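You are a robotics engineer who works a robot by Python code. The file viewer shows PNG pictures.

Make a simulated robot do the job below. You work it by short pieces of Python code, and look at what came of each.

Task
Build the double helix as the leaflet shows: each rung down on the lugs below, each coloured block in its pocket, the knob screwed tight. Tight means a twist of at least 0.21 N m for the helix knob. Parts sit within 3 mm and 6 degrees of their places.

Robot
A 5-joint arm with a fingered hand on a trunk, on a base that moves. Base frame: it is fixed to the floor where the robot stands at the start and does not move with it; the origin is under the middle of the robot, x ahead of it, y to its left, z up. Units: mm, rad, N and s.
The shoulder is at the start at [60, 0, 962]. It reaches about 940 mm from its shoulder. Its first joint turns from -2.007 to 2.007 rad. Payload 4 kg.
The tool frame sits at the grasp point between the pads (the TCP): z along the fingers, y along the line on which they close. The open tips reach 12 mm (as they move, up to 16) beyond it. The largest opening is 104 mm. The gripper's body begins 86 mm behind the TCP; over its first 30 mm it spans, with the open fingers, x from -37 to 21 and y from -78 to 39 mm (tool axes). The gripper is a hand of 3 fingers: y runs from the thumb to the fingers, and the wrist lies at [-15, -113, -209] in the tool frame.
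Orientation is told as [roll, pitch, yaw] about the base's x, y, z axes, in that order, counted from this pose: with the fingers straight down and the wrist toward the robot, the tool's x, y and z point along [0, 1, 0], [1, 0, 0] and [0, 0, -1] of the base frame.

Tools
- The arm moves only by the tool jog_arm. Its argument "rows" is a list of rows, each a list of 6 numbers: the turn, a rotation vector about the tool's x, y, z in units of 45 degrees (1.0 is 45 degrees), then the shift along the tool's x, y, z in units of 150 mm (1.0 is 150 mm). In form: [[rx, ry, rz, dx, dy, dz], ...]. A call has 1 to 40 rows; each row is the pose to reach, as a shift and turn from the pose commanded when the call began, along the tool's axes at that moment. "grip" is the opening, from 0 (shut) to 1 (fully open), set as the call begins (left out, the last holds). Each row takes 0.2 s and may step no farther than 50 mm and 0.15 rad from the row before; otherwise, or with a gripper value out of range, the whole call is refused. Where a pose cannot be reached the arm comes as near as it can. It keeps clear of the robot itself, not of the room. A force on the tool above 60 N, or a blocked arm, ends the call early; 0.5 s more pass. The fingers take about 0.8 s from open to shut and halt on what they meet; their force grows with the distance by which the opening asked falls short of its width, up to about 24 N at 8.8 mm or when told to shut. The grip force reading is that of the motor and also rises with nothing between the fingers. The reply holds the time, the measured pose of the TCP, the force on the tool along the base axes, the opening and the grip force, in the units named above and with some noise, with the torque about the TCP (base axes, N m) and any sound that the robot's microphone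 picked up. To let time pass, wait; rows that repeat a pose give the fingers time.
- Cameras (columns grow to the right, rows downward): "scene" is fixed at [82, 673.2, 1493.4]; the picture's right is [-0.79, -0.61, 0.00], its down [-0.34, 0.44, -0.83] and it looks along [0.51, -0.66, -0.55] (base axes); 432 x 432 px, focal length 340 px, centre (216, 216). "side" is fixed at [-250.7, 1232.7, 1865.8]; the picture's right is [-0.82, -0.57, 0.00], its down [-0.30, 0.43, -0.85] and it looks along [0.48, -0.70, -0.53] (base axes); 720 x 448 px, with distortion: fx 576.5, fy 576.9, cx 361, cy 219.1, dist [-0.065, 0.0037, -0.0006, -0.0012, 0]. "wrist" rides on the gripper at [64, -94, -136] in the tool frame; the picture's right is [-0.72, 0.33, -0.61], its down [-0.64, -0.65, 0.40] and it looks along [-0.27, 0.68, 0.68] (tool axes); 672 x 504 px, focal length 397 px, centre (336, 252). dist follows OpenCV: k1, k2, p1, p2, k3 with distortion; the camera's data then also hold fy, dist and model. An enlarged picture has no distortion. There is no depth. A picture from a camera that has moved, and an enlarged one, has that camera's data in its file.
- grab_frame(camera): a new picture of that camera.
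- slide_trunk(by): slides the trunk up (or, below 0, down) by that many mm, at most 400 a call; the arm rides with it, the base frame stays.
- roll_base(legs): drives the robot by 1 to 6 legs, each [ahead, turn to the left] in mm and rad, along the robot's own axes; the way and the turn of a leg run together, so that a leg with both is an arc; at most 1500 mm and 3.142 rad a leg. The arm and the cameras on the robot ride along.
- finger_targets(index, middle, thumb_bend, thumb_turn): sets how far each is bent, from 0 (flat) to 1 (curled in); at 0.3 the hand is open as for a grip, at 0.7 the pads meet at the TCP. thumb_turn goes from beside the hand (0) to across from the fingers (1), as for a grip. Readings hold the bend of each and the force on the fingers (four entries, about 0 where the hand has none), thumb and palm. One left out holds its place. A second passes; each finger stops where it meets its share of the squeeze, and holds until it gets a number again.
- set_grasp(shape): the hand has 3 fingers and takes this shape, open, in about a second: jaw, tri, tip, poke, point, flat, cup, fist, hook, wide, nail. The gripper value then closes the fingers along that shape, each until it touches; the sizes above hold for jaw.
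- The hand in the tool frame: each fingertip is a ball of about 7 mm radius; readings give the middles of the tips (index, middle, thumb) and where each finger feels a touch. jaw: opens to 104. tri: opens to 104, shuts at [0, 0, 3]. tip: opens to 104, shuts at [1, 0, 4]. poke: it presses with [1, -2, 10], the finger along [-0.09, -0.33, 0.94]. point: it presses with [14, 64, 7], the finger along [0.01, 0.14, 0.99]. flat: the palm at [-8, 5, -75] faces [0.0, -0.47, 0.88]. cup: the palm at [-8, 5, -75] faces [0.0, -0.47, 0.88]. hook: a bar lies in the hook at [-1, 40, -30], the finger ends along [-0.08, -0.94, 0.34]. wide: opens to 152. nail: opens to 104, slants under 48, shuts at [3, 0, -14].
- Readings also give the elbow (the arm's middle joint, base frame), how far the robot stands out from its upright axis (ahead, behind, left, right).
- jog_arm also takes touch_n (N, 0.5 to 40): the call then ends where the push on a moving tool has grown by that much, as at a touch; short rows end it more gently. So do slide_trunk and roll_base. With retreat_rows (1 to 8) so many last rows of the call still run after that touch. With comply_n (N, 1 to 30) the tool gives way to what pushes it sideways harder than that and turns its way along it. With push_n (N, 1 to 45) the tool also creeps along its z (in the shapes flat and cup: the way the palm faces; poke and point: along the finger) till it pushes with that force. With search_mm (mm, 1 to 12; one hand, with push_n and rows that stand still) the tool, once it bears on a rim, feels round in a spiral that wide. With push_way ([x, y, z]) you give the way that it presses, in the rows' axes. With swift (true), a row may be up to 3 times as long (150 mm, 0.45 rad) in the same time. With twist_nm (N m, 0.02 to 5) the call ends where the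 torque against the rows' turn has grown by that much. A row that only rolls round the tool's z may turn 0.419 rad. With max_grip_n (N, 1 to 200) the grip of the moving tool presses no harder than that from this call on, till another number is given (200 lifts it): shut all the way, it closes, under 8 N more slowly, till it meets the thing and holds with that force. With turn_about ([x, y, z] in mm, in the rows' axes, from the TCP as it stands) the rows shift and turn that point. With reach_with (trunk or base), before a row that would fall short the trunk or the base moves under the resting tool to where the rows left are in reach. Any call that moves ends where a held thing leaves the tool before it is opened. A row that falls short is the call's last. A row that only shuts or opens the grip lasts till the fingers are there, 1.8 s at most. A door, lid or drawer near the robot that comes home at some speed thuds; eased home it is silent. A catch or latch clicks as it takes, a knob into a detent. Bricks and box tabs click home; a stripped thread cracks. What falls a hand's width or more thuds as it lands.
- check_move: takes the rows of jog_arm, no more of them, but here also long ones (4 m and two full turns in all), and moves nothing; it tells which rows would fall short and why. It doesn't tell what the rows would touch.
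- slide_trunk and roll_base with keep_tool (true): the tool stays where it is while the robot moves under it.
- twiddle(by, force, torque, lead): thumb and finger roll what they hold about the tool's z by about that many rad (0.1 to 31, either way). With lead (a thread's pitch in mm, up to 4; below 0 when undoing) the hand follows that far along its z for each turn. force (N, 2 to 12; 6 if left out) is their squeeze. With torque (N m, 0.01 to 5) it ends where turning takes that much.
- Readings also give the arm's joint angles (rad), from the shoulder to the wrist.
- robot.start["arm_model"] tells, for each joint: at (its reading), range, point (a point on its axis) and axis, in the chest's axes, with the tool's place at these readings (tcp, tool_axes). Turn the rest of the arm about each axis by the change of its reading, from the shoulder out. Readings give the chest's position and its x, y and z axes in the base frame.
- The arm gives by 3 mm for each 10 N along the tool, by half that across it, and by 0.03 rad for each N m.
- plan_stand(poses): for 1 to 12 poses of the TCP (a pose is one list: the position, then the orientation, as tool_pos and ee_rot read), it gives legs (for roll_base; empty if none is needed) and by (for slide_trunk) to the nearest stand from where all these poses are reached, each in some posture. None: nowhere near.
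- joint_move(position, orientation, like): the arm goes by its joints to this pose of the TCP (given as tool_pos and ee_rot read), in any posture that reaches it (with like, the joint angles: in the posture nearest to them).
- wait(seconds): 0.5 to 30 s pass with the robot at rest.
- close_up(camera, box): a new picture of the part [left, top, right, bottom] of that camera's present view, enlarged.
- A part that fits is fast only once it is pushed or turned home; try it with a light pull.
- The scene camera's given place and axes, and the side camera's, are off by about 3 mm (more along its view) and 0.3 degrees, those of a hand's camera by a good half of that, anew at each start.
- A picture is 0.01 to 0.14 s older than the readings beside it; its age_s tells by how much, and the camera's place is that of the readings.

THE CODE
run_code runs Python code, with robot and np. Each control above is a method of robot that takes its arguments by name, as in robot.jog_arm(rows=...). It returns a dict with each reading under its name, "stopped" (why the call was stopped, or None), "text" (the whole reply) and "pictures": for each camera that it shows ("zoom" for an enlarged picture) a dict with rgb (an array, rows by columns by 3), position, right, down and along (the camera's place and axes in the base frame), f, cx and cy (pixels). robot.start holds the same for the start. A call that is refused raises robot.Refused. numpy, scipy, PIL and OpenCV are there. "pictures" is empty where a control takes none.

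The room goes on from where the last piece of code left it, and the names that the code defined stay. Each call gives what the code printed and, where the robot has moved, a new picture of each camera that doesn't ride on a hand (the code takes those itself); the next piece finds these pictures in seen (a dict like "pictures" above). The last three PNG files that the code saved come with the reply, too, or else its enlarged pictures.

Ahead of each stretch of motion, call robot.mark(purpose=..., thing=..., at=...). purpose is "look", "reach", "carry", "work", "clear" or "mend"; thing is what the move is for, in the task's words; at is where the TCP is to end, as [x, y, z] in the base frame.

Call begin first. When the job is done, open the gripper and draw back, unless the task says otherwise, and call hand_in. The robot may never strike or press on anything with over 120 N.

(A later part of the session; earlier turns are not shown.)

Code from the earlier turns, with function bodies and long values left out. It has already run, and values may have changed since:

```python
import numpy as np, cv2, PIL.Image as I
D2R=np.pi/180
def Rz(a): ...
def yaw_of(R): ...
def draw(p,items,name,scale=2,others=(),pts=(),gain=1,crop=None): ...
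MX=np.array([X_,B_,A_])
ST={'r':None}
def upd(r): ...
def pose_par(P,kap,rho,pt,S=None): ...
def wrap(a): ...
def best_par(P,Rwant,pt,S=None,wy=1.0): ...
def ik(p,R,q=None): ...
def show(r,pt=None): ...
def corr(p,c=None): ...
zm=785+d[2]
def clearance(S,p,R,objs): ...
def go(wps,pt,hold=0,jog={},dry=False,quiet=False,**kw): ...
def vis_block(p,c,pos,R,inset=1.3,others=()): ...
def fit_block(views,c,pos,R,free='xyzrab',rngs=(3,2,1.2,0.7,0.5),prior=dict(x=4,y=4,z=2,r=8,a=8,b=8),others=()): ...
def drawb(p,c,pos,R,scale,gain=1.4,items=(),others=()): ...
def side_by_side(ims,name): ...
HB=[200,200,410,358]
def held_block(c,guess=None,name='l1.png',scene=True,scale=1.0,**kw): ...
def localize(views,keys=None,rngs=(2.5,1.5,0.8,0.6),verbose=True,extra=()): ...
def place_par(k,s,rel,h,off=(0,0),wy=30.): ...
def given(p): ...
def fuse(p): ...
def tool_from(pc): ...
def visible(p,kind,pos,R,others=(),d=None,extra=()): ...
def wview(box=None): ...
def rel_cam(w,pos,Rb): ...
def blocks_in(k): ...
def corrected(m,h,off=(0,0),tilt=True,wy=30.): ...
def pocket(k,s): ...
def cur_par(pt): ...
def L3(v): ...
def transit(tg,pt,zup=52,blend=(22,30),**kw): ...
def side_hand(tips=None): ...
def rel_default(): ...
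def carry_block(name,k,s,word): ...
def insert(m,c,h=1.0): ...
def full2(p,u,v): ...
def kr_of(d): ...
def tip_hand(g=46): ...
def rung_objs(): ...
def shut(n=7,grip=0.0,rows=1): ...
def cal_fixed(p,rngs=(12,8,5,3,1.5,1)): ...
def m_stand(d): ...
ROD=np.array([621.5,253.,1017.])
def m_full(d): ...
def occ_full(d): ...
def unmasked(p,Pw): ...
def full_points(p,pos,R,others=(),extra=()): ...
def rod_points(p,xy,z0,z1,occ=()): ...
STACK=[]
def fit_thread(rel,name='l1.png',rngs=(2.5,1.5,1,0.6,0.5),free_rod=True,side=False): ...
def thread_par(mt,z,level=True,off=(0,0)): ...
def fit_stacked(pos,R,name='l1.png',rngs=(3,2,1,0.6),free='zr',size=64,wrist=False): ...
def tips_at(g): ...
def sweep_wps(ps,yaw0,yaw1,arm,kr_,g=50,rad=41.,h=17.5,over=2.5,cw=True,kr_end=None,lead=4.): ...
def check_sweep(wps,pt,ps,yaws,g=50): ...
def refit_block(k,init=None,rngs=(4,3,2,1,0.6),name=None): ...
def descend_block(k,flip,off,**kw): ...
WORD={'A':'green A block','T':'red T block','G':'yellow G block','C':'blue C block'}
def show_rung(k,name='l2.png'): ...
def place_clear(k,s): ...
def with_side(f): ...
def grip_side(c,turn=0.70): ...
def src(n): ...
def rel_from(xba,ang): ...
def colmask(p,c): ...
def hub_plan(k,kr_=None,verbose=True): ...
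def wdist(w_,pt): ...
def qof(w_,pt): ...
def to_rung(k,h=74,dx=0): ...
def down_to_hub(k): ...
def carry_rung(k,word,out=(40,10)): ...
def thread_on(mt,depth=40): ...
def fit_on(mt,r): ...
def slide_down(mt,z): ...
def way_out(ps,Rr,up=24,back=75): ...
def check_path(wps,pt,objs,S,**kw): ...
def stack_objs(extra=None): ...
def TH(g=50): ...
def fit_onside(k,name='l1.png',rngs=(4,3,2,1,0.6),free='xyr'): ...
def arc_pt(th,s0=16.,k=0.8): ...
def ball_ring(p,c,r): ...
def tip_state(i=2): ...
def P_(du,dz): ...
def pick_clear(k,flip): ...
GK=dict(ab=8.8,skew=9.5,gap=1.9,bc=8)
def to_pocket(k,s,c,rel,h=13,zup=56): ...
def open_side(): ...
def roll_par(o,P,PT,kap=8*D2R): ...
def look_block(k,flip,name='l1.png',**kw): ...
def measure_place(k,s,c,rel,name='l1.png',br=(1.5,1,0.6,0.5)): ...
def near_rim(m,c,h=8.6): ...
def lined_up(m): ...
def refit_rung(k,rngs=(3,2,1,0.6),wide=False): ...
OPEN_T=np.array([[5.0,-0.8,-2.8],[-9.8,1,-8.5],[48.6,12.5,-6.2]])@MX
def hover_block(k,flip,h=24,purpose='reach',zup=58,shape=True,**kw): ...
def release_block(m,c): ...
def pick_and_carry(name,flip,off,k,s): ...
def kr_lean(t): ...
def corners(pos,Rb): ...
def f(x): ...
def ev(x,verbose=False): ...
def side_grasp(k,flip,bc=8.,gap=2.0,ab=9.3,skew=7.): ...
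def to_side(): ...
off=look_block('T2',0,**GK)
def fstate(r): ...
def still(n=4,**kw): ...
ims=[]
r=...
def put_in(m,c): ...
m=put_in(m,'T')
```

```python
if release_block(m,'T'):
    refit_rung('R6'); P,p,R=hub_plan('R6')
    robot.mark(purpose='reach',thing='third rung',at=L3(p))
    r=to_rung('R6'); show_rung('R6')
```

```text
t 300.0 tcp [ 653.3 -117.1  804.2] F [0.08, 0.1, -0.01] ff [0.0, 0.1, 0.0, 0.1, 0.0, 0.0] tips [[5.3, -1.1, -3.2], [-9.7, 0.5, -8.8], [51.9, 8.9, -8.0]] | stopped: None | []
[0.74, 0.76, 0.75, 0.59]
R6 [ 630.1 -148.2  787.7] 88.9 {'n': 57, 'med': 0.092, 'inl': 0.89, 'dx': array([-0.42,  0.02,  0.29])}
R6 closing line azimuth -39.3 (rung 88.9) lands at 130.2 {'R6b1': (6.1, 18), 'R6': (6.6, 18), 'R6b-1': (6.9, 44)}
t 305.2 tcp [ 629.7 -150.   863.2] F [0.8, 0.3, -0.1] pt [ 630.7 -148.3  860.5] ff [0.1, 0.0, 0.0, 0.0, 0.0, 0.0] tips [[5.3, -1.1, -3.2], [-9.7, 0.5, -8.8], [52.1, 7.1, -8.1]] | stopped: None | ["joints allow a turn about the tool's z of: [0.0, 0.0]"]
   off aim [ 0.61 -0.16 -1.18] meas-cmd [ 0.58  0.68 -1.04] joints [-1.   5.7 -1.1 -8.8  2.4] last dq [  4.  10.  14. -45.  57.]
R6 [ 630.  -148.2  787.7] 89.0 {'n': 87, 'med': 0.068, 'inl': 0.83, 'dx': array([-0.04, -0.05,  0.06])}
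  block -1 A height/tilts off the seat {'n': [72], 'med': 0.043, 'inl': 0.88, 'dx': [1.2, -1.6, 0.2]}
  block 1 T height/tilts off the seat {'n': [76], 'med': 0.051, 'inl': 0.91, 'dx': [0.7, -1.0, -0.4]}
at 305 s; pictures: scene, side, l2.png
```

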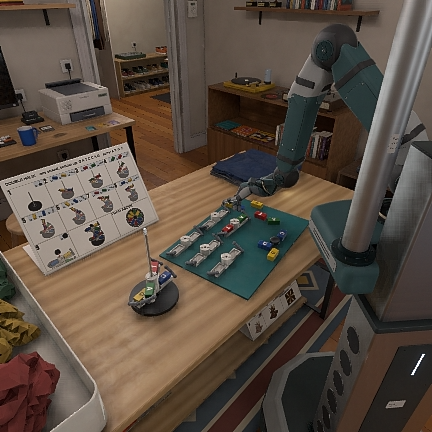

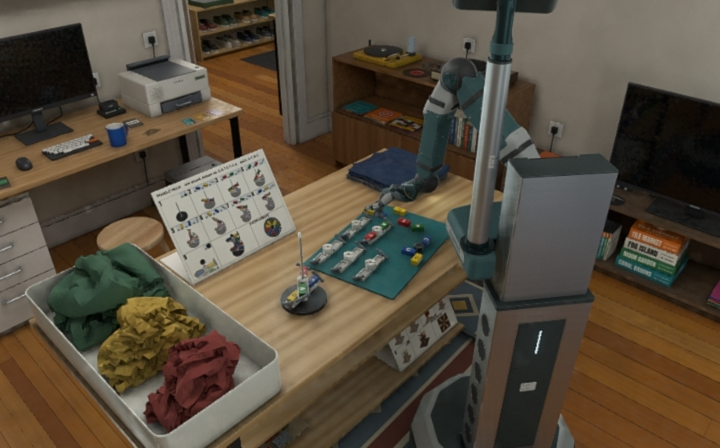

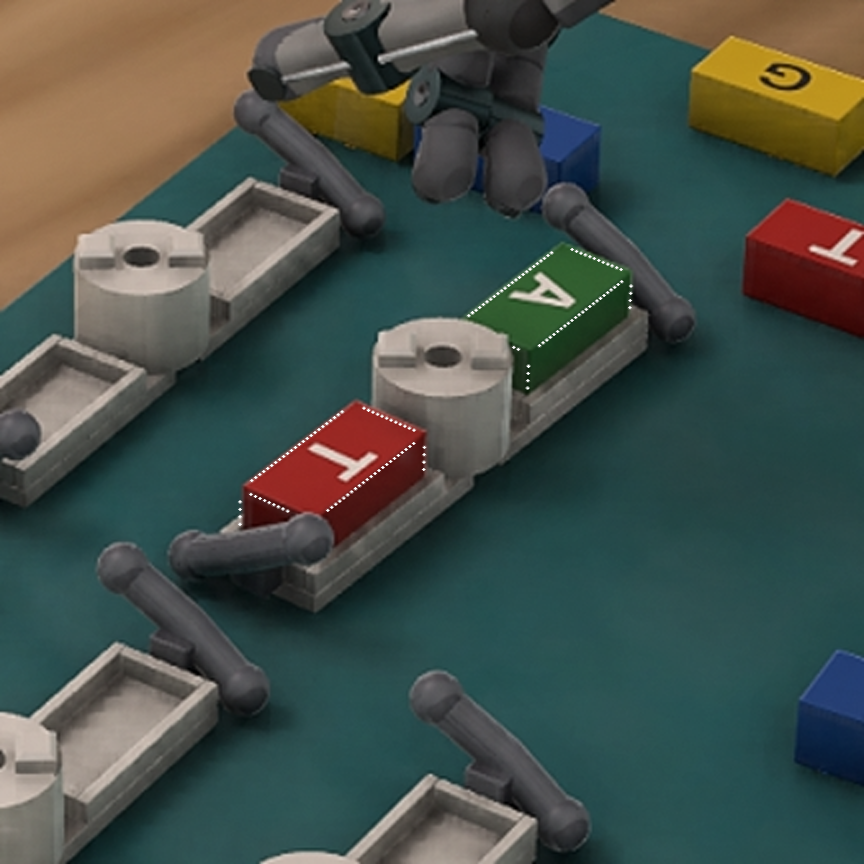

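```python
r=down_to_hub('R6')
if not r['stopped']:
    r=shut(7); refit_rung('R6')
    f=r['finger forces']
    if min(f[0],f[4])>3 and 25<r['opening']<31: mt=carry_rung('R6','third rung',out=(5,20))
```

```text
t 306.1 tcp [ 629.7 -150.1  863.3] F [0.5, 0.2, 0.2] ff [0.1, 0.1, 0.0, 0.1, 0.0, 0.0] tips [[-0.1, 57.1, 2.9], [-9.0, -3.6, -46.9], [1.8, -58.2, 1.9]] | stopped: None | []
t 308.8 tcp [ 629.3 -150.   809.8] F [0.3, 0.3, 0.4] pt [ 630.3 -148.3  807.1] ff [0.0, 0.0, 0.0, 0.0, 0.0, 0.1] tips [[-0.6, 30.3, 3.8], [-9.0, -3.6, -46.9], [0.4, -30.7, 3.2]] | stopped: None | ["joints allow a turn about the tool's z of: [0.0, 0.0]"]
   off aim [ 0.24 -0.11 -0.08] meas-cmd [-0.29 -0.33 -0.47] joints [ 0.9  2.6  1.  -6.4 -1.7] last dq [ -0.  53. -23. -30.   0.]
t 310.5 tcp [ 629.3 -150.1  809.6] F [-0.2, -0.02, -0.09] ff [5.0, 0.0, 0.1, 0.0, 5.0, 0.0] tips [[0.7, 19.9, 3.2], [-8.8, -2.4, -50.9], [0.5, -20.3, 3.3]] | stopped: None | ['touch: [[0.0, 15.3, 2.4], -, [2.2, -15.4, 2.4]]', "joints allow a turn about the tool's z of: [0.0, 0.0]"]
opening 29.4 grip 6.7
R6 [ 630.3 -148.7  787.7] 86.7 {'n': 71, 'med': 0.055, 'inl': 0.87, 'dx': array([ 0.21, -0.5 , -2.33])}
in hand [-10.1  -0.1  20.6]
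t 315.2 tcp [ 622.3  250.2 1048.2] F [1.1, 0.1, -1.1] pt [ 621.9  252.1 1045.5] ff [5.4, 0.0, 0.1, 0.1, 5.3, 0.1] tips [[0.5, 20.6, 4.6], [-9.2, -1.8, -58.7], [0.5, -20.3, 3.3]] | stopped: None | ['touch: [[0.4, 15.1, 3.8], -, [1.1, -15.0, 4.2]]', "joints allow a turn about the tool's z of: [0.0, 0.0]"]
   off aim [-0.05 -0.16 -1.36] meas-cmd [-0.21 -0.05 -1.22] joints [-0.1  1.7  1.4 -3.3 -2.3] last dq [ -8.  28.  -7. -22.   0.]
hole bottom - rod top [ 0.1  -0.77  9.58] lean x -0.15 y 0.21 yaw 127.7 rod [622.34 252.03] cam shift [-0.05 -0.72  0.55] in hand [-9.3  0.4 21.2]
   fits [(113, 0.09), (33, 0.07), (131, 0.09), (116, 0.07)] rod [(31, 0.04), (31, 0.0), (18, 0.01), (9, -0.01)]
at 315 s; pictures: scene, side, l1.png
```

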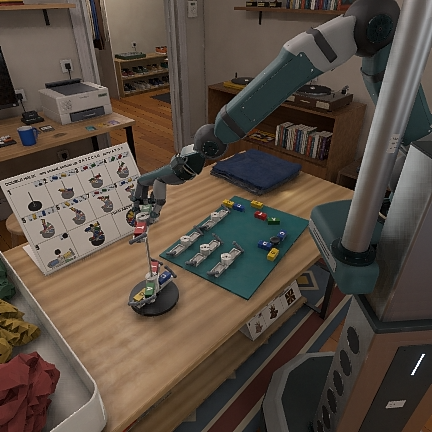

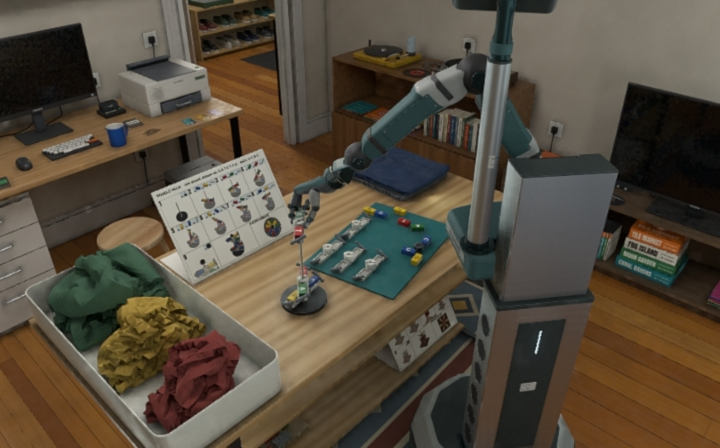

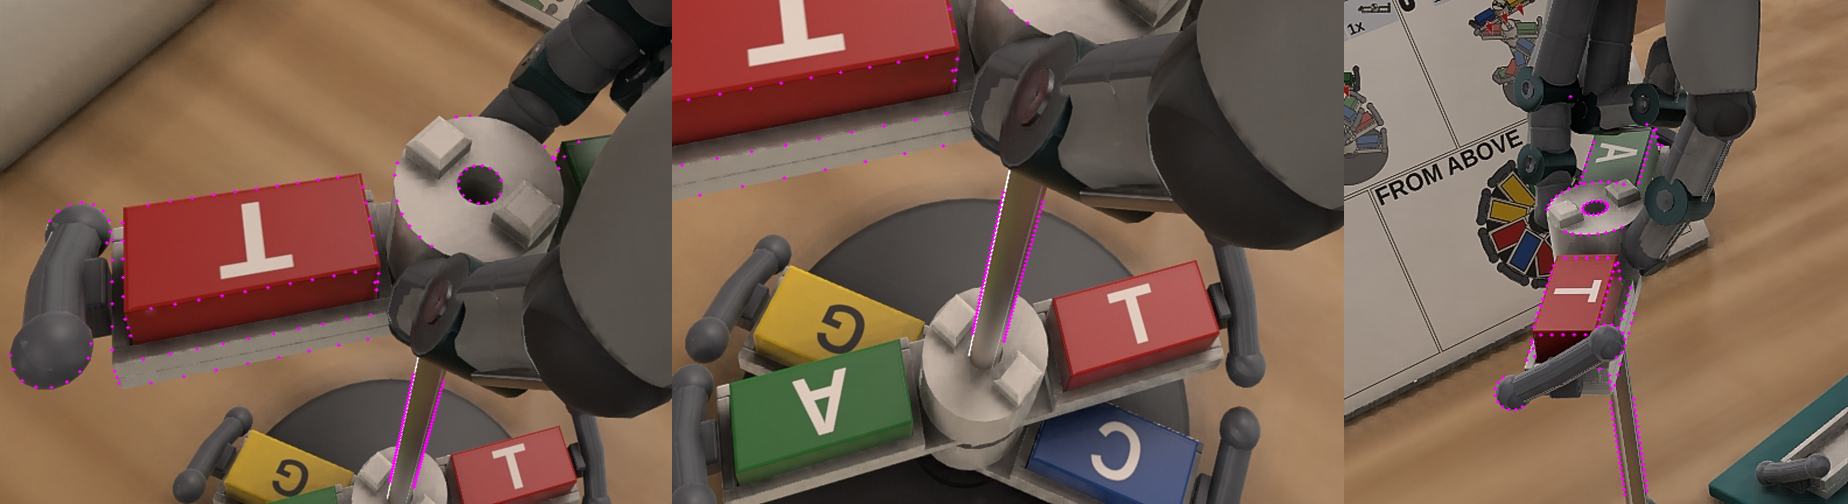

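```python
def over_tip(mt):
    t_=thread_par(mt,ROD[2]+2.3); via=t_.copy(); via[2]+=2.5
    r=go([via,t_],mt['rel'][0],blend=1.5,vmax=4,vend=1.5,jog=dict(touch_n=2.5))
    return fit_thread(mt['rel'],name=None)
def thread_on(mt,depth=9):
    a=thread_par(mt,ROD[2]+0.3,level=False); b=thread_par(mt,ROD[2]-depth,level=False)
    r=go([a,b],mt['rel'][0],blend=0.8,vmax=4,vend=1.8,acc=2,jog=dict(touch_n=2.5))
    return fit_thread(mt['rel'],name='l2.png')
def mount(mt,z):
    mt=over_tip(mt); e=mt['pos'][:2]-mt['xy']
    if np.linalg.norm(e)>1.3: print('OFF CENTRE'); return mt,None,None
    mt=thread_on(mt)
    if mt['pos'][2]>ROD[2]-5: print('NOT ON THE ROD'); return mt,None,None
    ps,Rr=slide_down(mt,z); return mt,ps,Rr
mt,ps,Rr=mount(mt,STACK[-1][1][2]+30.2)
```

```text
t 316.6 tcp [ 622.8  250.9 1041.7] F [-0.6, -1.1, -1.1] pt [ 623.   253.6 1018.7] ff [5.4, 0.0, 0.0, 0.2, 5.4, 0.0] tips [[0.5, 20.6, 4.6], [-9.2, -1.8, -58.7], [0.5, -20.3, 3.3]] | stopped: None | ['touch: [[-0.1, 15.3, 4.1], -, [1.1, -15.1, 4.4]]', "joints allow a turn about the tool's z of: [0.0, 0.0]"]
   off aim [ 0.36 -0.03 -0.43] meas-cmd [ 0.41  0.02 -0.36] joints [ 0.5  1.3 -0.7 -1.1 -0. ] last dq [ -1.  14.  -1. -13.  11.]
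hole bottom - rod top [-0.25  0.73  2.79] lean x 0.22 y -0.25 yaw 127.3 rod [622.5  251.93] cam shift [-0.63 -1.01  0.1 ] in hand [-9.3  0.4 21.4]
   fits [(114, 0.09), (33, 0.06), (130, 0.1), (121, 0.08)] rod [(28, 0.02), (28, -0.01), (19, 0.01), (7, -0.02)]
t 317.9 tcp [ 623.3  249.3 1030.5] F [0.0, 0.4, -1.1] pt [ 623.5  252.1 1007.3] ff [5.2, 0.0, 0.0, 0.0, 5.4, 0.0] tips [[0.5, 20.6, 4.6], [-9.2, -1.8, -58.7], [0.5, -20.3, 3.3]] | stopped: None | ['touch: [[1.0, 14.7, 4.2], -, [0.6, -15.1, 3.4]]', "joints allow a turn about the tool's z of: [0.0, 0.0]"]
   off aim [ 0.64 -0.83  0.23] meas-cmd [ 0.61 -0.83  0.29] joints [ 1.6 -0.7  0.2  0.3  0.7] last dq [ -0.  10.   3. -13.   0.]
hole bottom - rod top [ 0.41  0.22 -8.87] lean x 0.57 y -1.90 yaw 126.8 rod [622.35 252.05] cam shift [-0.55 -0.87  0.01] in hand [-8.6  0.2 21.7]
   fits [(114, 0.1), (31, 0.07), (129, 0.09), (129, 0.08)] rod [(24, 0.16), (24, -0.04), (19, 0.0), (6, -0.0)]
t 324.2 tcp [621.8 249.6 889.1] F [-0.9, 0.8, 1.8] pt [621.8 253.1 866. ] ff [5.3, 0.1, 0.0, 0.0, 5.8, 0.1] tips [[-0.1, 18.9, 4.5], [-9.2, -1.8, -58.7], [1.3, -21.1, 3.3]] | stopped: None | ['touch: [[-0.5, 15.4, 3.7], -, [2.0, -16.2, 4.1]]', "joints allow a turn about the tool's z of: [0.0, 0.0]"]
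   off aim [-0.45 -0.28  1.76] meas-cmd [-1.05 -0.22  1.77] joints [-0.5 -5.8  5.8 -1.3  2.4] last dq [ -0.  15.  -4. -11.   0.]
rung on the rod: bottom z 866.78 yaw 125.3 xy [622.   252.27] n 127 med 0.09
at 324 s; pictures: scene, side, l2.png, l1.png
```

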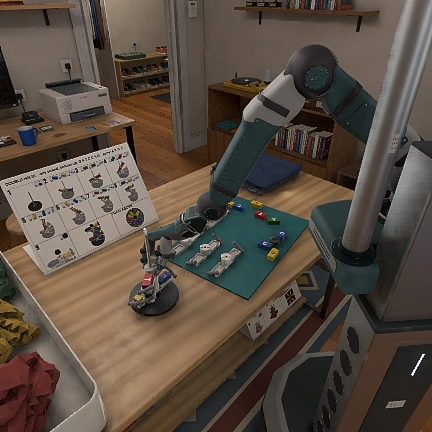

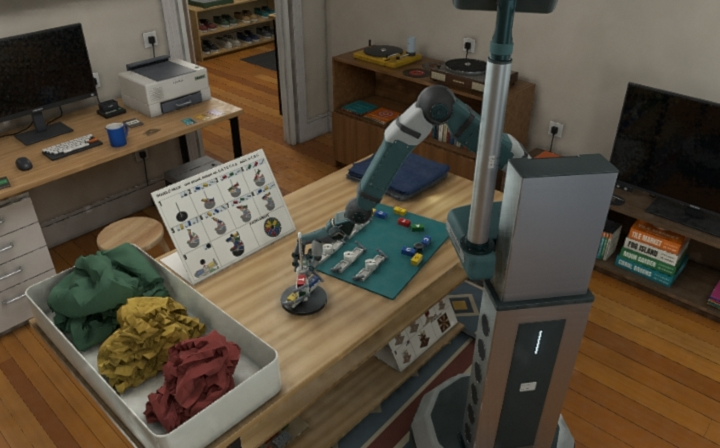

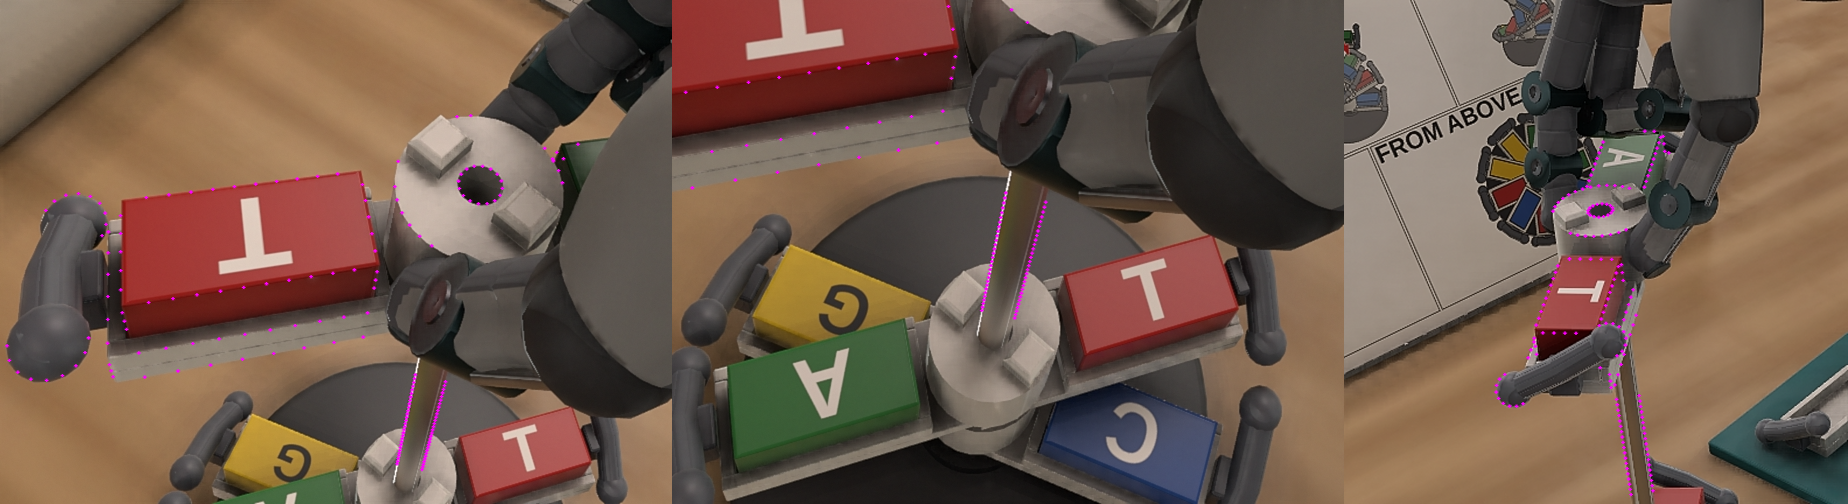

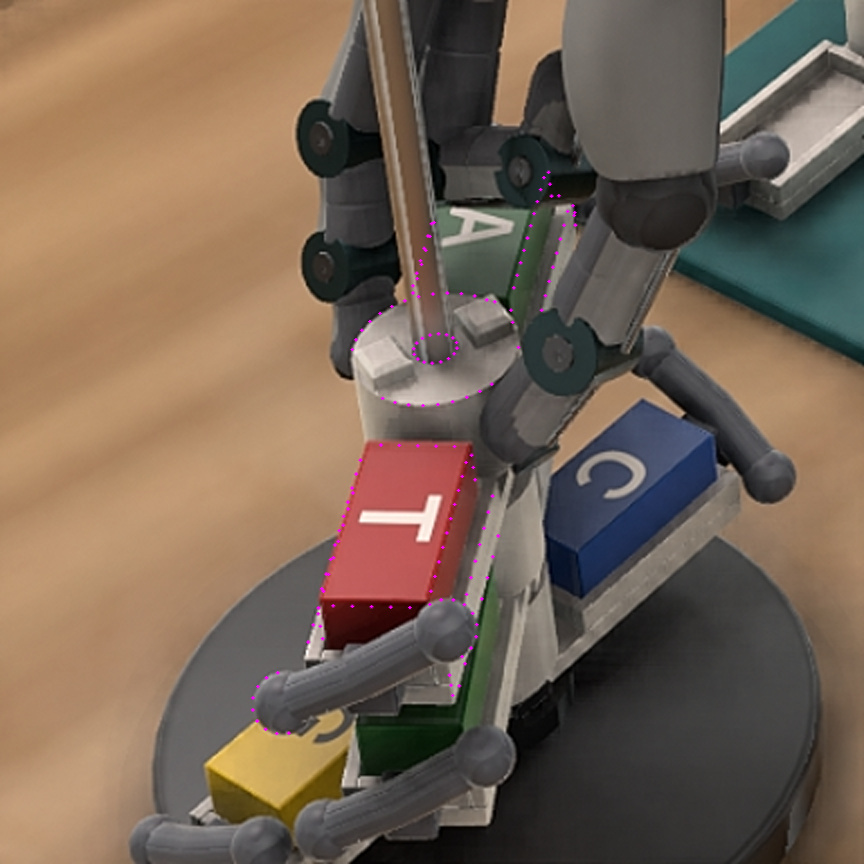

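```python
r=upd(robot.jog_arm(rows=[[0]*6],grip=0.55,max_grip_n=200)); show(r)
ps,Rr=fit_stacked(ps,Rr); y0=yaw_of(Rr); PTH=np.array(r['fingertips'][2]); g_=(r['fingertips'][0][1]-r['fingertips'][2][1])-14.6; print('gap',g_)
C=cur_par(PTH); print('thumb az %.0f r %.0f h %.1f'%(np.degrees(np.arctan2(C[1]-ROD[1],C[0]-ROD[0])),np.linalg.norm(C[:2]-ROD[:2]),C[2]-ps[2]))
def pol(a,rad,z,kr_): return np.r_[ROD[0]+rad*np.cos(a*D2R),ROD[1]+rad*np.sin(a*D2R),z,kr_]
def sweep_check(wps,yaws,pt,g,skip):
    S=TH(g); keep=np.ones(len(S),bool); keep[skip]=False
    for w_,y in zip(wps,yaws):
        p,R,_=pose_par(w_[:3],w_[3],w_[4],pt); objs=stack_objs(('full',ps,Rz(y*D2R)))
        print('az %.0f yaw %.0f'%(np.degrees(np.arctan2(w_[1]-ROD[1],w_[0]-ROD[0])),y),clearance(S[keep],p,R,objs),'pusher',clearance(S[skip],p,R,objs)['new'],ik(p,R)[0][2].round(2))
rad=41.; off_a=np.degrees(np.arcsin(16.9/rad)); z=ps[2]+17.5
pre=[pol(a,rr,z,C[3:]) for a,rr in ((205,37),(230,38),(255,40),(y0+180-off_a-6,rad))]
ys=np.linspace(y0,166,6); push=[pol(y+180-off_a,rad,z,C[3:]) for y in ys]
sweep_check(pre+push,[y0]*4+list(ys),PTH,g_,[18,19,20])
```

```text
t 325.6 tcp [623.  249.2 886.8] F [0.02, 0.16, 0.71] ff [0.0, 0.1, 0.1, 0.0, 0.0, 0.0] tips [[-0.3, 35.4, 3.9], [-9.1, -3.9, -47.6], [-0.3, -37.1, 2.7]] | stopped: None | ["joints allow a turn about the tool's z of: [0.0, 0.0]"]
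rung on the rod: bottom z 866.42 yaw 125.3 xy [622.   252.25] n 145 med 0.08
gap 57.9
thumb az -176 r 36 h 18.1
az -155 yaw 125 {'new': (4.5, 41), 's1': (23.2, 0), 'rod': (27.6, 38)} pusher (12.0, 0) 1.92
az -130 yaw 125 {'new': (1.6, 4), 's1': (17.6, 0), 'rod': (31.5, 18)} pusher (12.9, 0) 1.93
az -105 yaw 125 {'new': (-1.7, 3), 's1': (12.0, 0), 'rod': (32.5, 18)} pusher (10.0, 0) 1.91
az -85 yaw 125 {'new': (6.5, 40), 's1': (17.7, 0), 'rod': (31.9, 18)} pusher (1.6, 0) 1.87
az -79 yaw 125 {'new': (6.9, 40), 's1': (20.5, 0), 'rod': (31.3, 18)} pusher (-2.2, 0) 1.86
az -71 yaw 133 {'new': (7.1, 18), 's1': (24.8, 0), 'rod': (30.5, 18)} pusher (-2.3, 0) 1.84
az -63 yaw 142 {'new': (7.0, 18), 's1': (29.4, 0), 'rod': (29.5, 18)} pusher (-2.3, 0) 1.81
az -55 yaw 150 {'new': (6.8, 18), 'rod': (28.6, 18), 's1': (31.1, 18)} pusher (-2.2, 0) 1.79
az -46 yaw 158 {'new': (6.4, 18), 'rod': (26.3, 71), 's1': (31.1, 18)} pusher (-2.2, 0) 1.77
az -38 yaw 166 {'new': (6.0, 18), 'rod': (21.3, 71), 's1': (31.1, 18)} pusher (-2.1, 0) 1.74
at 326 s; pictures: scene, side, l1.png
```

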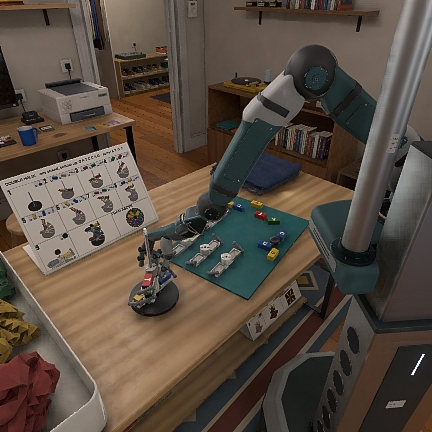

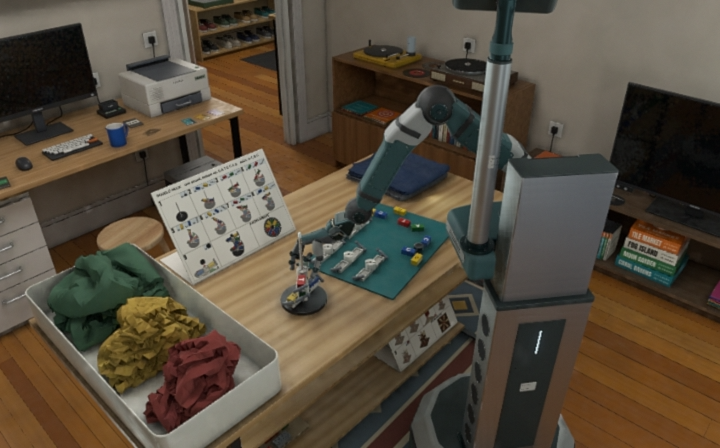

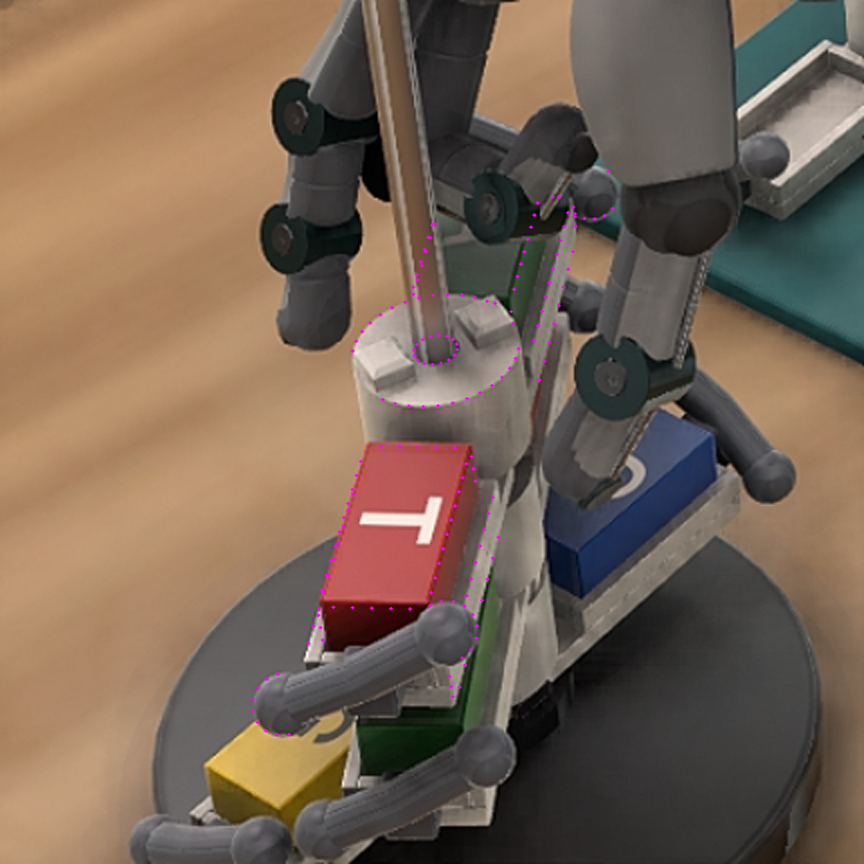

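```python
pre=[pol(a,rr,z+dz,C[3:]) for a,rr,dz in ((200,37,9),(230,38,16),(258,40,15),(y0+180-off_a-7,rad,7),(y0+180-off_a-6,rad,0))]
S=TH(g_); c=check_path(pre,PTH,stack_objs(('full',ps,Rr)),S,blend=6); print(c); assert c['new'][0]>1.0
ys=np.linspace(y0,165.2,7); push=[pol(y+180-off_a,rad,z,C[3:]) for y in ys]
robot.mark(purpose='work',thing='third rung',at=L3(pose_par(push[-1][:3],C[3],C[4],PTH)[0]))
r=go(pre,PTH,blend=6,vmax=16,vend=2,acc=5)
r=go(push,PTH,blend=2,vmax=4,vend=1,acc=0.6,jog=dict(touch_n=2.5))
ps,Rr=fit_stacked(ps-[0,0,2],Rz(163*D2R),rngs=(4,3,2,1,0.6))
```

```text
{'new': (1.6, 18, 9, 10), 's1': (17.7, 0, 9, 10), 'rod': (19.0, 41, 0, 10)}
t 327.7 tcp [662.4 207.1 886.1] F [-0.4, -0.2, 0.2] pt [625.4 210.5 883.6] ff [0.0, 0.0, 0.0, 0.1, 0.0, 0.0] tips [[-0.3, 35.4, 3.9], [-9.1, -3.9, -47.6], [-0.3, -37.1, 2.7]] | stopped: None | ["joints allow a turn about the tool's z of: [0.0, 0.0]"]
   off aim [-0.08 -0.91 -0.3 ] meas-cmd [ 0.04 -0.87 -0.37] joints [ 1.   0.2  2.1 -4.  -2.4] last dq [  4.  26. -16. -10.   0.]
t 331.0 tcp [691.2 222.6 886.7] F [0.2, 0.9, 0.8] pt [654.2 226.1 884.2] ff [0.0, 0.0, 0.0, 0.0, 0.1, 0.1] tips [[-0.3, 35.4, 3.9], [-9.1, -3.9, -47.6], [-0.3, -37.1, 2.7]] | stopped: None | ["joints allow a turn about the tool's z of: [0.0, 0.0]"]
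   off aim [ 0.46 -0.26  0.3 ] meas-cmd [ 0.46 -0.28  0.27] joints [ 0.7 -0.3  0.4 -2.2 -1.7] last dq [ -1.   4. -10.   6.  -0.]
rung on the rod: bottom z 862.31 yaw 165.7 xy [622.07 252.34] n 163 med 0.17
at 331 s; pictures: scene, side, l1.png
```

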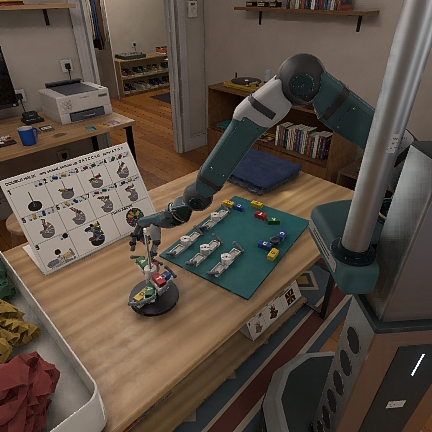

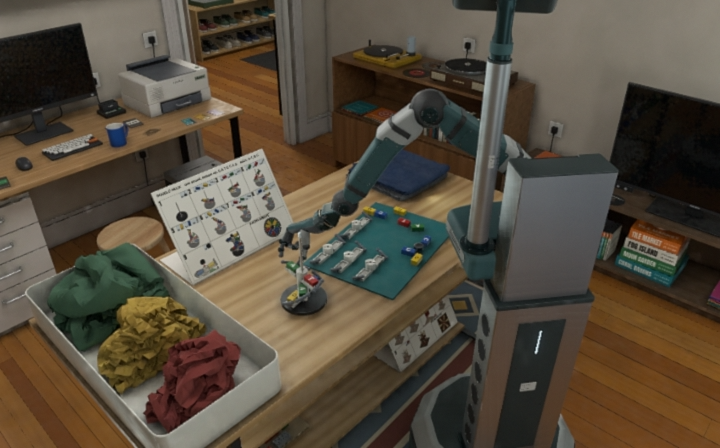

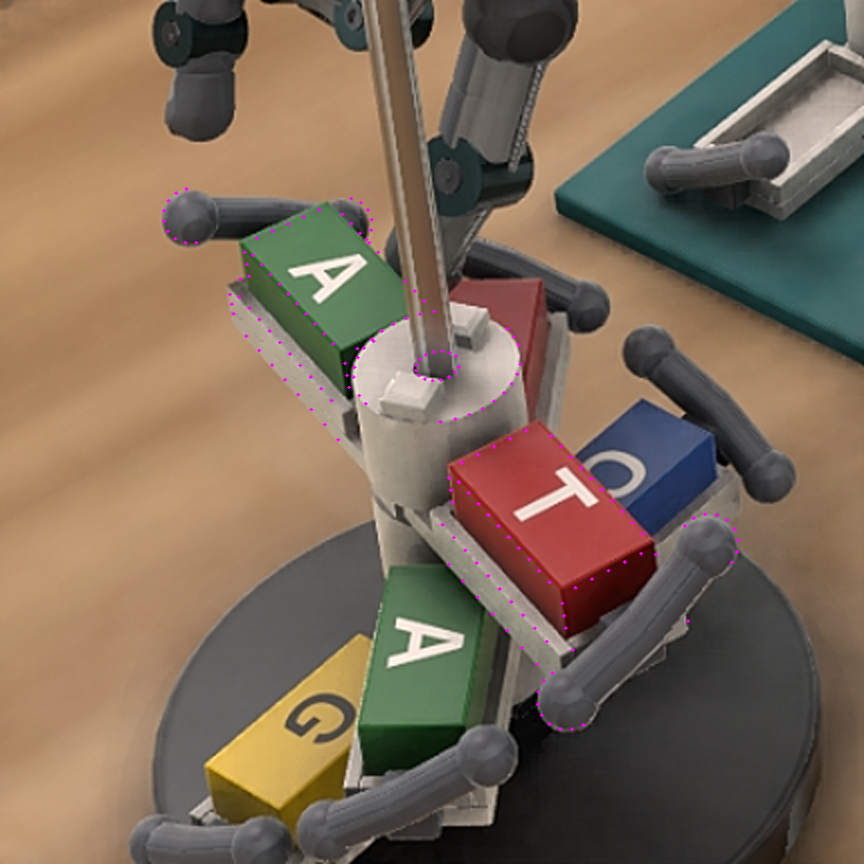

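```python
STACK.append(('full',ps,Rr))
def leave_rod(pt,back_dir,mid,g):
    C=cur_par(pt); a=C.copy(); a[:3]+=back_dir*4+[0,0,2]; b=a.copy(); b[2]+=30; c=b.copy(); c[:3]+=[0,-70,25]
    c_=check_path([a,b,c,mid],pt,stack_objs(),TH(g),blend=[2,12,35]); print(c_)
    return [a,b,c,mid]
ya=yaw_of(Rr)*D2R; bd=np.array([-np.sin(ya),np.cos(ya),0]); print(bd)
wo=leave_rod(PTH,bd,np.r_[560,20,zm+135,25*D2R,60*D2R],g_)
for k in ('C3','G1','G4','C4','A3','T3','G3','C1'): refit_block(k)
for k in ('R2','R3','R4','R7'): refit_rung(k)
for k,f in (('C3',1),('C3',0),('G1',0),('G3',0),('C1',0),('A3',1),('T3',0),('G4',1),('G4',0),('C4',0),('C4',1)):
    P,R,pt=side_grasp(k,f,**GK); print(k,f,clearance(side_hand(OPEN_T),P-R@pt,R,rung_objs()),'rho %.0f'%np.degrees(best_par(P,R,pt)[0][4]),'elbow %.2f'%ik(P+[0,0,58]-R@pt,R)[0][2])
for k in ('R2','R3','R4','R7'):
    for s in (-1,1): print(k,s,end=' '); place_clear(k,s)
```

```text
[-0.24640195 -0.96916772  0.        ]
{'s2': (4.2, 18, 0, 36), 's1': (26.6, 18, 0, 36), 'rod': (27.8, 74, 0, 36), 's0': (101.3, 18, 15, 36)}
C3 [ 468.5 -197.8  787.7] 97.7 {'n': [115], 'med': 0.029, 'inl': 0.98, 'dx': [0.0, -0.2, 0.3]}
G1 [ 640.6 -314.6  787.7] 2.6 {'n': [126], 'med': 0.111, 'inl': 0.82, 'dx': [-0.0, -0.1, 0.0]}
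G4 [442.3 -90.3 787.7] 95.3 {'n': [126], 'med': 0.069, 'inl': 0.82, 'dx': [-0.0, -0.0, -0.1]}
C4 [ 486.  -113.9  787.7] 7.6 {'n': [125], 'med': 0.085, 'inl': 0.98, 'dx': [-0.0, -0.2, -0.2]}
A3 [ 532.5 -254.8  787.7] 38.5 {'n': [126], 'med': 0.116, 'inl': 0.88, 'dx': [0.1, -0.1, -0.3]}
T3 [ 589.1 -257.8  787.7] 2.2 {'n': [126], 'med': 0.092, 'inl': 0.92, 'dx': [0.0, -0.1, 0.3]}
G3 [ 731.8 -254.2  787.7] 3.6 {'n': [79], 'med': 0.123, 'inl': 0.95, 'dx': [-0.1, -0.0, 0.8]}
C1 [ 685.2 -256.3  787.7] 2.5 {'n': [126], 'med': 0.081, 'inl': 0.91, 'dx': [-0.1, 0.0, -0.4]}
R2 [542.   24.6 787.7] 92.7 {'n': 125, 'med': 0.047, 'inl': 0.99, 'dx': array([0.01, 0.  , 0.02])}
R3 [622.   28.3 787.7] 92.7 {'n': 127, 'med': 0.044, 'inl': 0.98, 'dx': array([ 0.02, -0.03,  0.03])}
R4 [701.9  32.  787.7] 92.7 {'n': 127, 'med': 0.039, 'inl': 0.97, 'dx': array([-0.02, -0.05,  0.02])}
R7 [ 710.  -139.6  787.7] 92.7 {'n': 127, 'med': 0.043, 'inl': 0.97, 'dx': array([ 0.04, -0.11, -0.01])}
C3 1 {'C3': (1.8, 0), 'knob': (17.7, 0), 'A3': (48.4, 40)} rho 75 elbow 2.46
C3 0 {'knob': (-1.1, 11), 'C3': (1.8, 0), 'C4': (22.1, 17)} rho -94 elbow 2.22
G1 0 {'G1': (1.8, 0), 'C1': (22.5, 40), 'T3': (37.4, 40)} rho -16 elbow 1.45
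G3 0 {'G3': (1.8, 0), 'C1': (9.5, 0), 'R7': (11.4, 41)} rho -9 elbow 1.06
C1 0 {'C1': (1.8, 0), 'G3': (4.3, 10), 'R7': (10.6, 40)} rho -9 elbow 1.33
A3 1 {'A3': (1.8, 0), 'C3': (13.0, 30), 'T3': (21.8, 41)} rho 136 elbow 2.26
T3 0 {'G1': (1.1, 31), 'T3': (1.8, 0), 'C1': (27.2, 17)} rho -12 elbow 1.75
G4 1 {'G4': (1.8, 0), 'C4': (2.3, 40), 'knob': (31.9, 15)} rho 99 elbow 2.58
G4 0 {'C4': (-2.2, 20), 'G4': (1.8, 0), 'knob': (30.9, 0)} rho -74 elbow 2.29
C4 0 {'knob': (-6.7, 22), 'C4': (1.8, 0), 'C3': (19.3, 20)} rho -1 elbow 2.22
C4 1 {'knob': (-3.9, 40), 'G4': (-2.8, 11), 'C4': (1.8, 0)} rho -167 elbow 2.37
R2 -1 at the pocket {'R3': (32.7, 40), 'C4': (36.8, 37), 'G4': (52.5, 34)} [-1.09  0.73  2.14  0.31  1.92]
R2 1 at the pocket {'R3': (12.3, 31), 'R4': (91.0, 34), 'G4': (148.0, 42)} [-1.31  0.88  1.77  0.46 -1.  ]
R3 -1 at the pocket {'R2': (12.4, 31), 'R4': (32.7, 40), 'R7': (48.1, 40)} [-1.06  0.84  1.86  0.49  1.88]
R3 1 at the pocket {'R4': (12.3, 31), 'R2': (32.9, 40), 'R7': (122.4, 20)} [-1.26  1.02  1.45  0.64 -1.06]
R4 -1 at the pocket {'R7': (7.0, 15), 'R3': (12.4, 31), 'R2': (91.2, 34)} [-1.03  0.98  1.53  0.67  1.86]
R4 1 at the pocket {'R3': (32.9, 40), 'R2': (107.3, 40), 'R7': (118.7, 0)} [-1.21  1.22  1.01  0.87 -1.1 ]
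R7 -1 at the pocket {'C1': (21.8, 15), 'G3': (25.5, 15), 'T3': (62.8, 36)} [-0.71  0.98  1.52  0.68  1.53]
R7 1 at the pocket {'R4': (6.8, 15), 'R3': (48.0, 40), 'G3': (130.1, 20)} [-0.94  1.12  1.23  0.76 -1.37]
at 331 s; pictures: 3104_zoom.png, 3105_zoom.png, 3106_zoom.png
```

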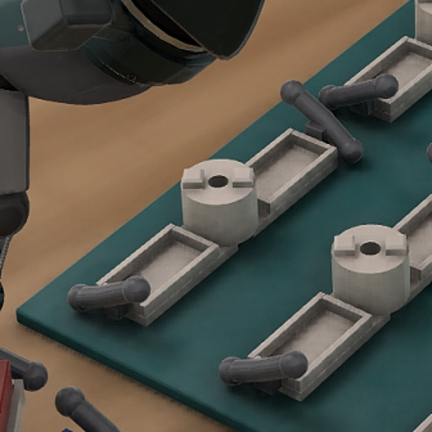

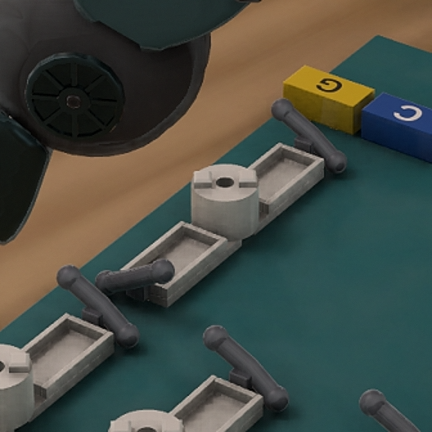

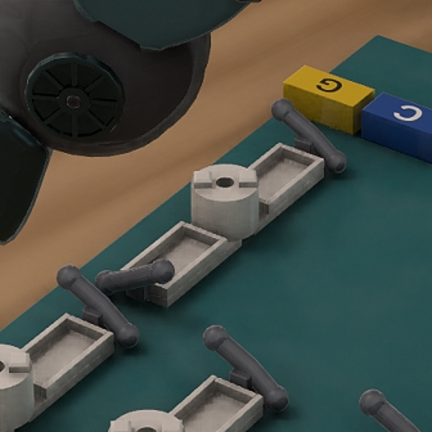

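```python
robot.mark(purpose='clear',thing='third rung',at=L3(pose_par(wo[-1][:3],wo[-1][3],wo[-1][4],PTH)[0]))
r=go(wo,PTH,blend=[2,12,35],vmax=40,acc=8)
r=to_side()
off=hover_block('C3',1,h=22,**GK); fstate(ST['r'])
```

```text
t 334.1 tcp [590.2  -1.4 911.6] F [-0.3, 0.0, -0.3] pt [562.2  20.2 923.2] ff [0.1, 0.0, 0.1, 0.0, 0.0, 0.1] tips [[-0.3, 35.4, 3.9], [-9.1, -3.9, -47.6], [-0.3, -37.1, 2.7]] | stopped: None | ["joints allow a turn about the tool's z of: [0.0, 0.0]"]
   off aim [2.19 0.18 0.49] meas-cmd [1.88 0.22 0.51] joints [ 0.6  1.3 -4.4  1.4  3. ] last dq [ 23. -12.  23.  22.  25.]
t 335.4 tcp [590.4  -1.8 911.7] F [0.02, 0.05, 0.04] ff [0.1, 0.0, 0.0, 0.1, 0.0, 0.1] tips [[-0.3, 25.9, 24.4], [-9.0, 13.3, -30.3], [31.2, -31.8, -23.7]] | stopped: None | []
[0.48, 0.86, 0.46, 0.82]
t 336.7 tcp [590.4  -1.8 911.7] F [-0.07, -0.09, -0.02] ff [0.0, 0.0, 0.1, 0.0, 0.1, 0.1] tips [[4.8, -0.6, -3.3], [-10.4, 1.1, -11.7], [42.7, 11.8, -2.9]] | stopped: None | []
[0.74, 0.77, 0.79, 0.68]
plan {'C3': (1.6, 0), 'knob': (17.6, 0), 'A3': (48.3, 40)}
t 339.3 tcp [ 443.6 -190.   818.3] F [0.0, -0.6, 0.2] pt [ 468.9 -198.8  809.5] ff [0.0, 0.0, 0.0, 0.0, 0.0, 0.0] tips [[4.8, -0.6, -3.3], [-9.2, 1.2, -10.1], [48.8, 14.3, -5.1]] | stopped: None | ["joints allow a turn about the tool's z of: [0.0, 0.0]"]
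   off aim [ 0.41 -0.98 -0.2 ] meas-cmd [ 0.75 -0.79  0.21] joints [ 1.7  0.  -3.6  5.  -0.7] last dq [  8.  81. -19. -57.   3.]
C3 [ 468.4 -197.6  787.7] 97.8 {'n': [91], 'med': 0.086, 'inl': 0.78, 'dx': [-0.1, 0.2, 0.1]}
true - read [-0.2  -0.34 -0.03 -0.37 -0.   -0.14] n 161 med 0.097
wrist fit {'n': [46], 'med': 0.02, 'inl': 1.0, 'dx': [-0.1, -0.1, -0.4]}
true-cmd [ 0.91 -1.14 -0.28] {'C3': (1.9, 0), 'knob': (17.7, 0), 'A3': (47.0, 40)}
  t 339.3 [0.74, 0.76, 0.78, 0.62] ff 0.0 0.0 idx [ 4.8 -0.6 -3.3] th [48.8 14.3 -5.1] touch [None, None]
at 339 s; pictures: scene, side, l1.png
```

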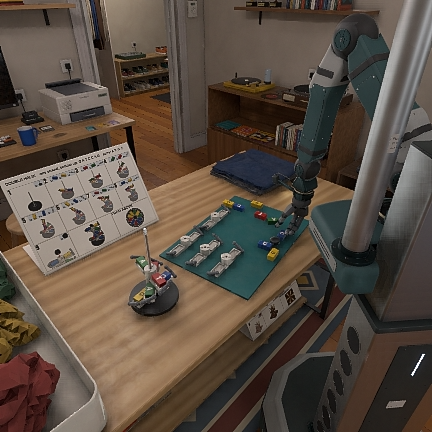

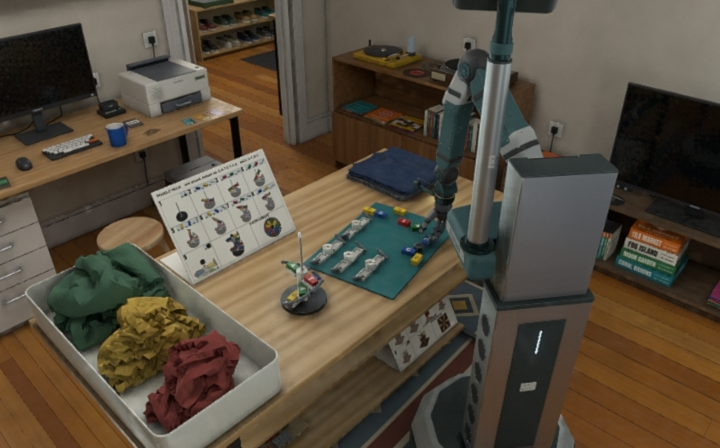

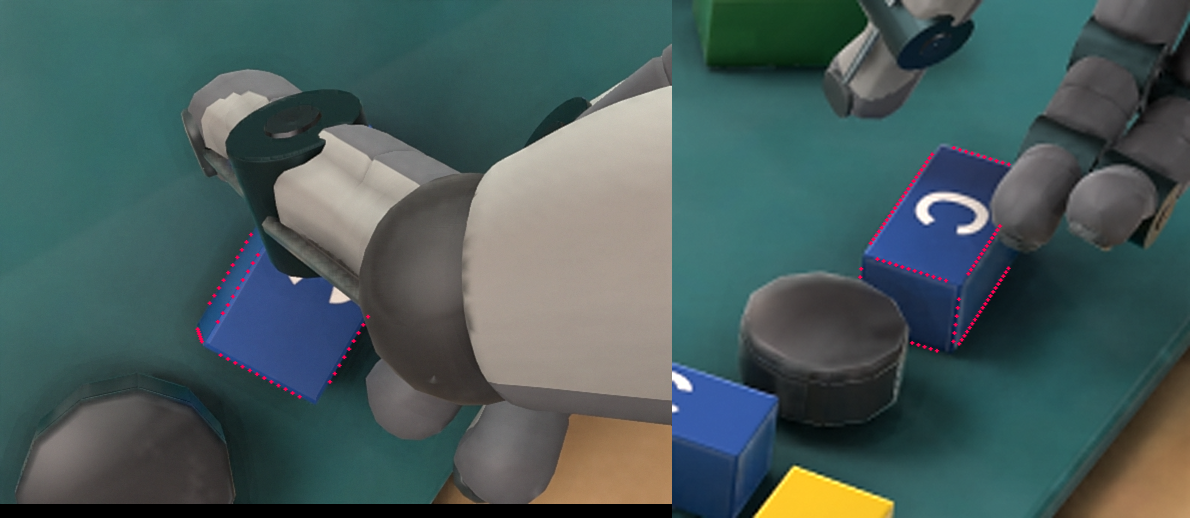

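```python
r=descend_block('C3',1,off,**GK); ims=[]
if not r['stopped']:
    r=upd(robot.finger_targets(thumb_turn=0.685)); fstate(r); ims.append(draw(corr(wview(HB)),[],None,0.8))
    r=still(4,max_grip_n=3.5); ims.append(draw(corr(wview(HB)),[],None,0.8))
    side_by_side(ims,'l1.png')
```

```text
t 340.6 tcp [ 442.9 -187.8  797. ] F [0.1, 0.4, 0.3] pt [ 468.2 -196.6  788.1] ff [0.1, 0.0, 0.1, 0.0, 0.1, 0.0] tips [[4.8, -0.6, -3.3], [-9.2, 1.2, -10.1], [48.8, 14.3, -5.1]] | stopped: None | ["joints allow a turn about the tool's z of: [0.0, 0.0]"]
   off aim [0.64 0.18 0.34] meas-cmd [0.69 0.1  0.23] joints [-0.5 -0.4 -3.4  5.6 -4.1] last dq [ -0.  52. -16. -36.   0.]
  t 341.8 [0.74, 0.76, 0.76, 0.73] ff 3.6 3.3 idx [ 4.8 -0.6 -3.3] th [41.1  9.4 -3.4] touch [[7.5, 15.1, -3.0], [33.9, 9.4, -9.0]]
  t 342.7 [0.74, 0.76, 0.74, 0.69] ff 0.5 0.6 idx [ 4.8 -0.6 -3.3] th [43.6  9.4 -5.7] touch [[11.4, -0.8, -2.6], [33.5, 10.3, -10.5]]
at 343 s; pictures: scene, side, l1.png
```

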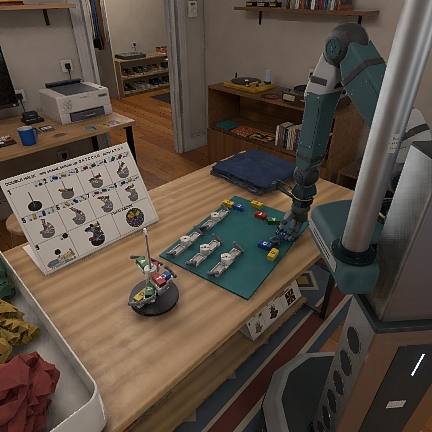

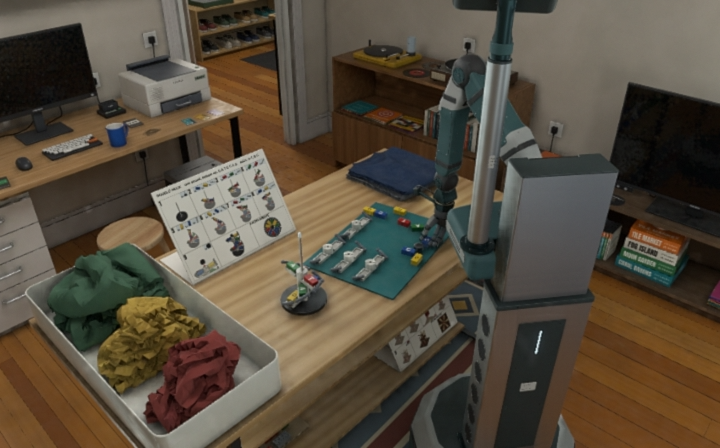

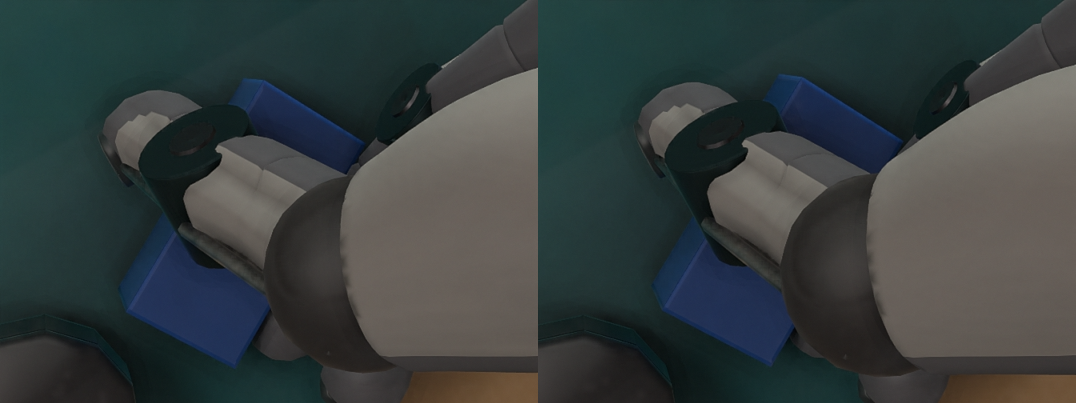

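```python
r=still(4,max_grip_n=7); print(r['grip_force'])
```

```text
t 343.7 [0.74, 0.76, 0.74, 0.71] ff 2.9 2.1 idx [ 4.8 -0.6 -3.3] th [41.5  8.4 -6.5] touch [[7.7, 17.0, -3.8], [32.1, 8.8, -11.5]]
2.4
at 344 s; pictures: scene, side
```

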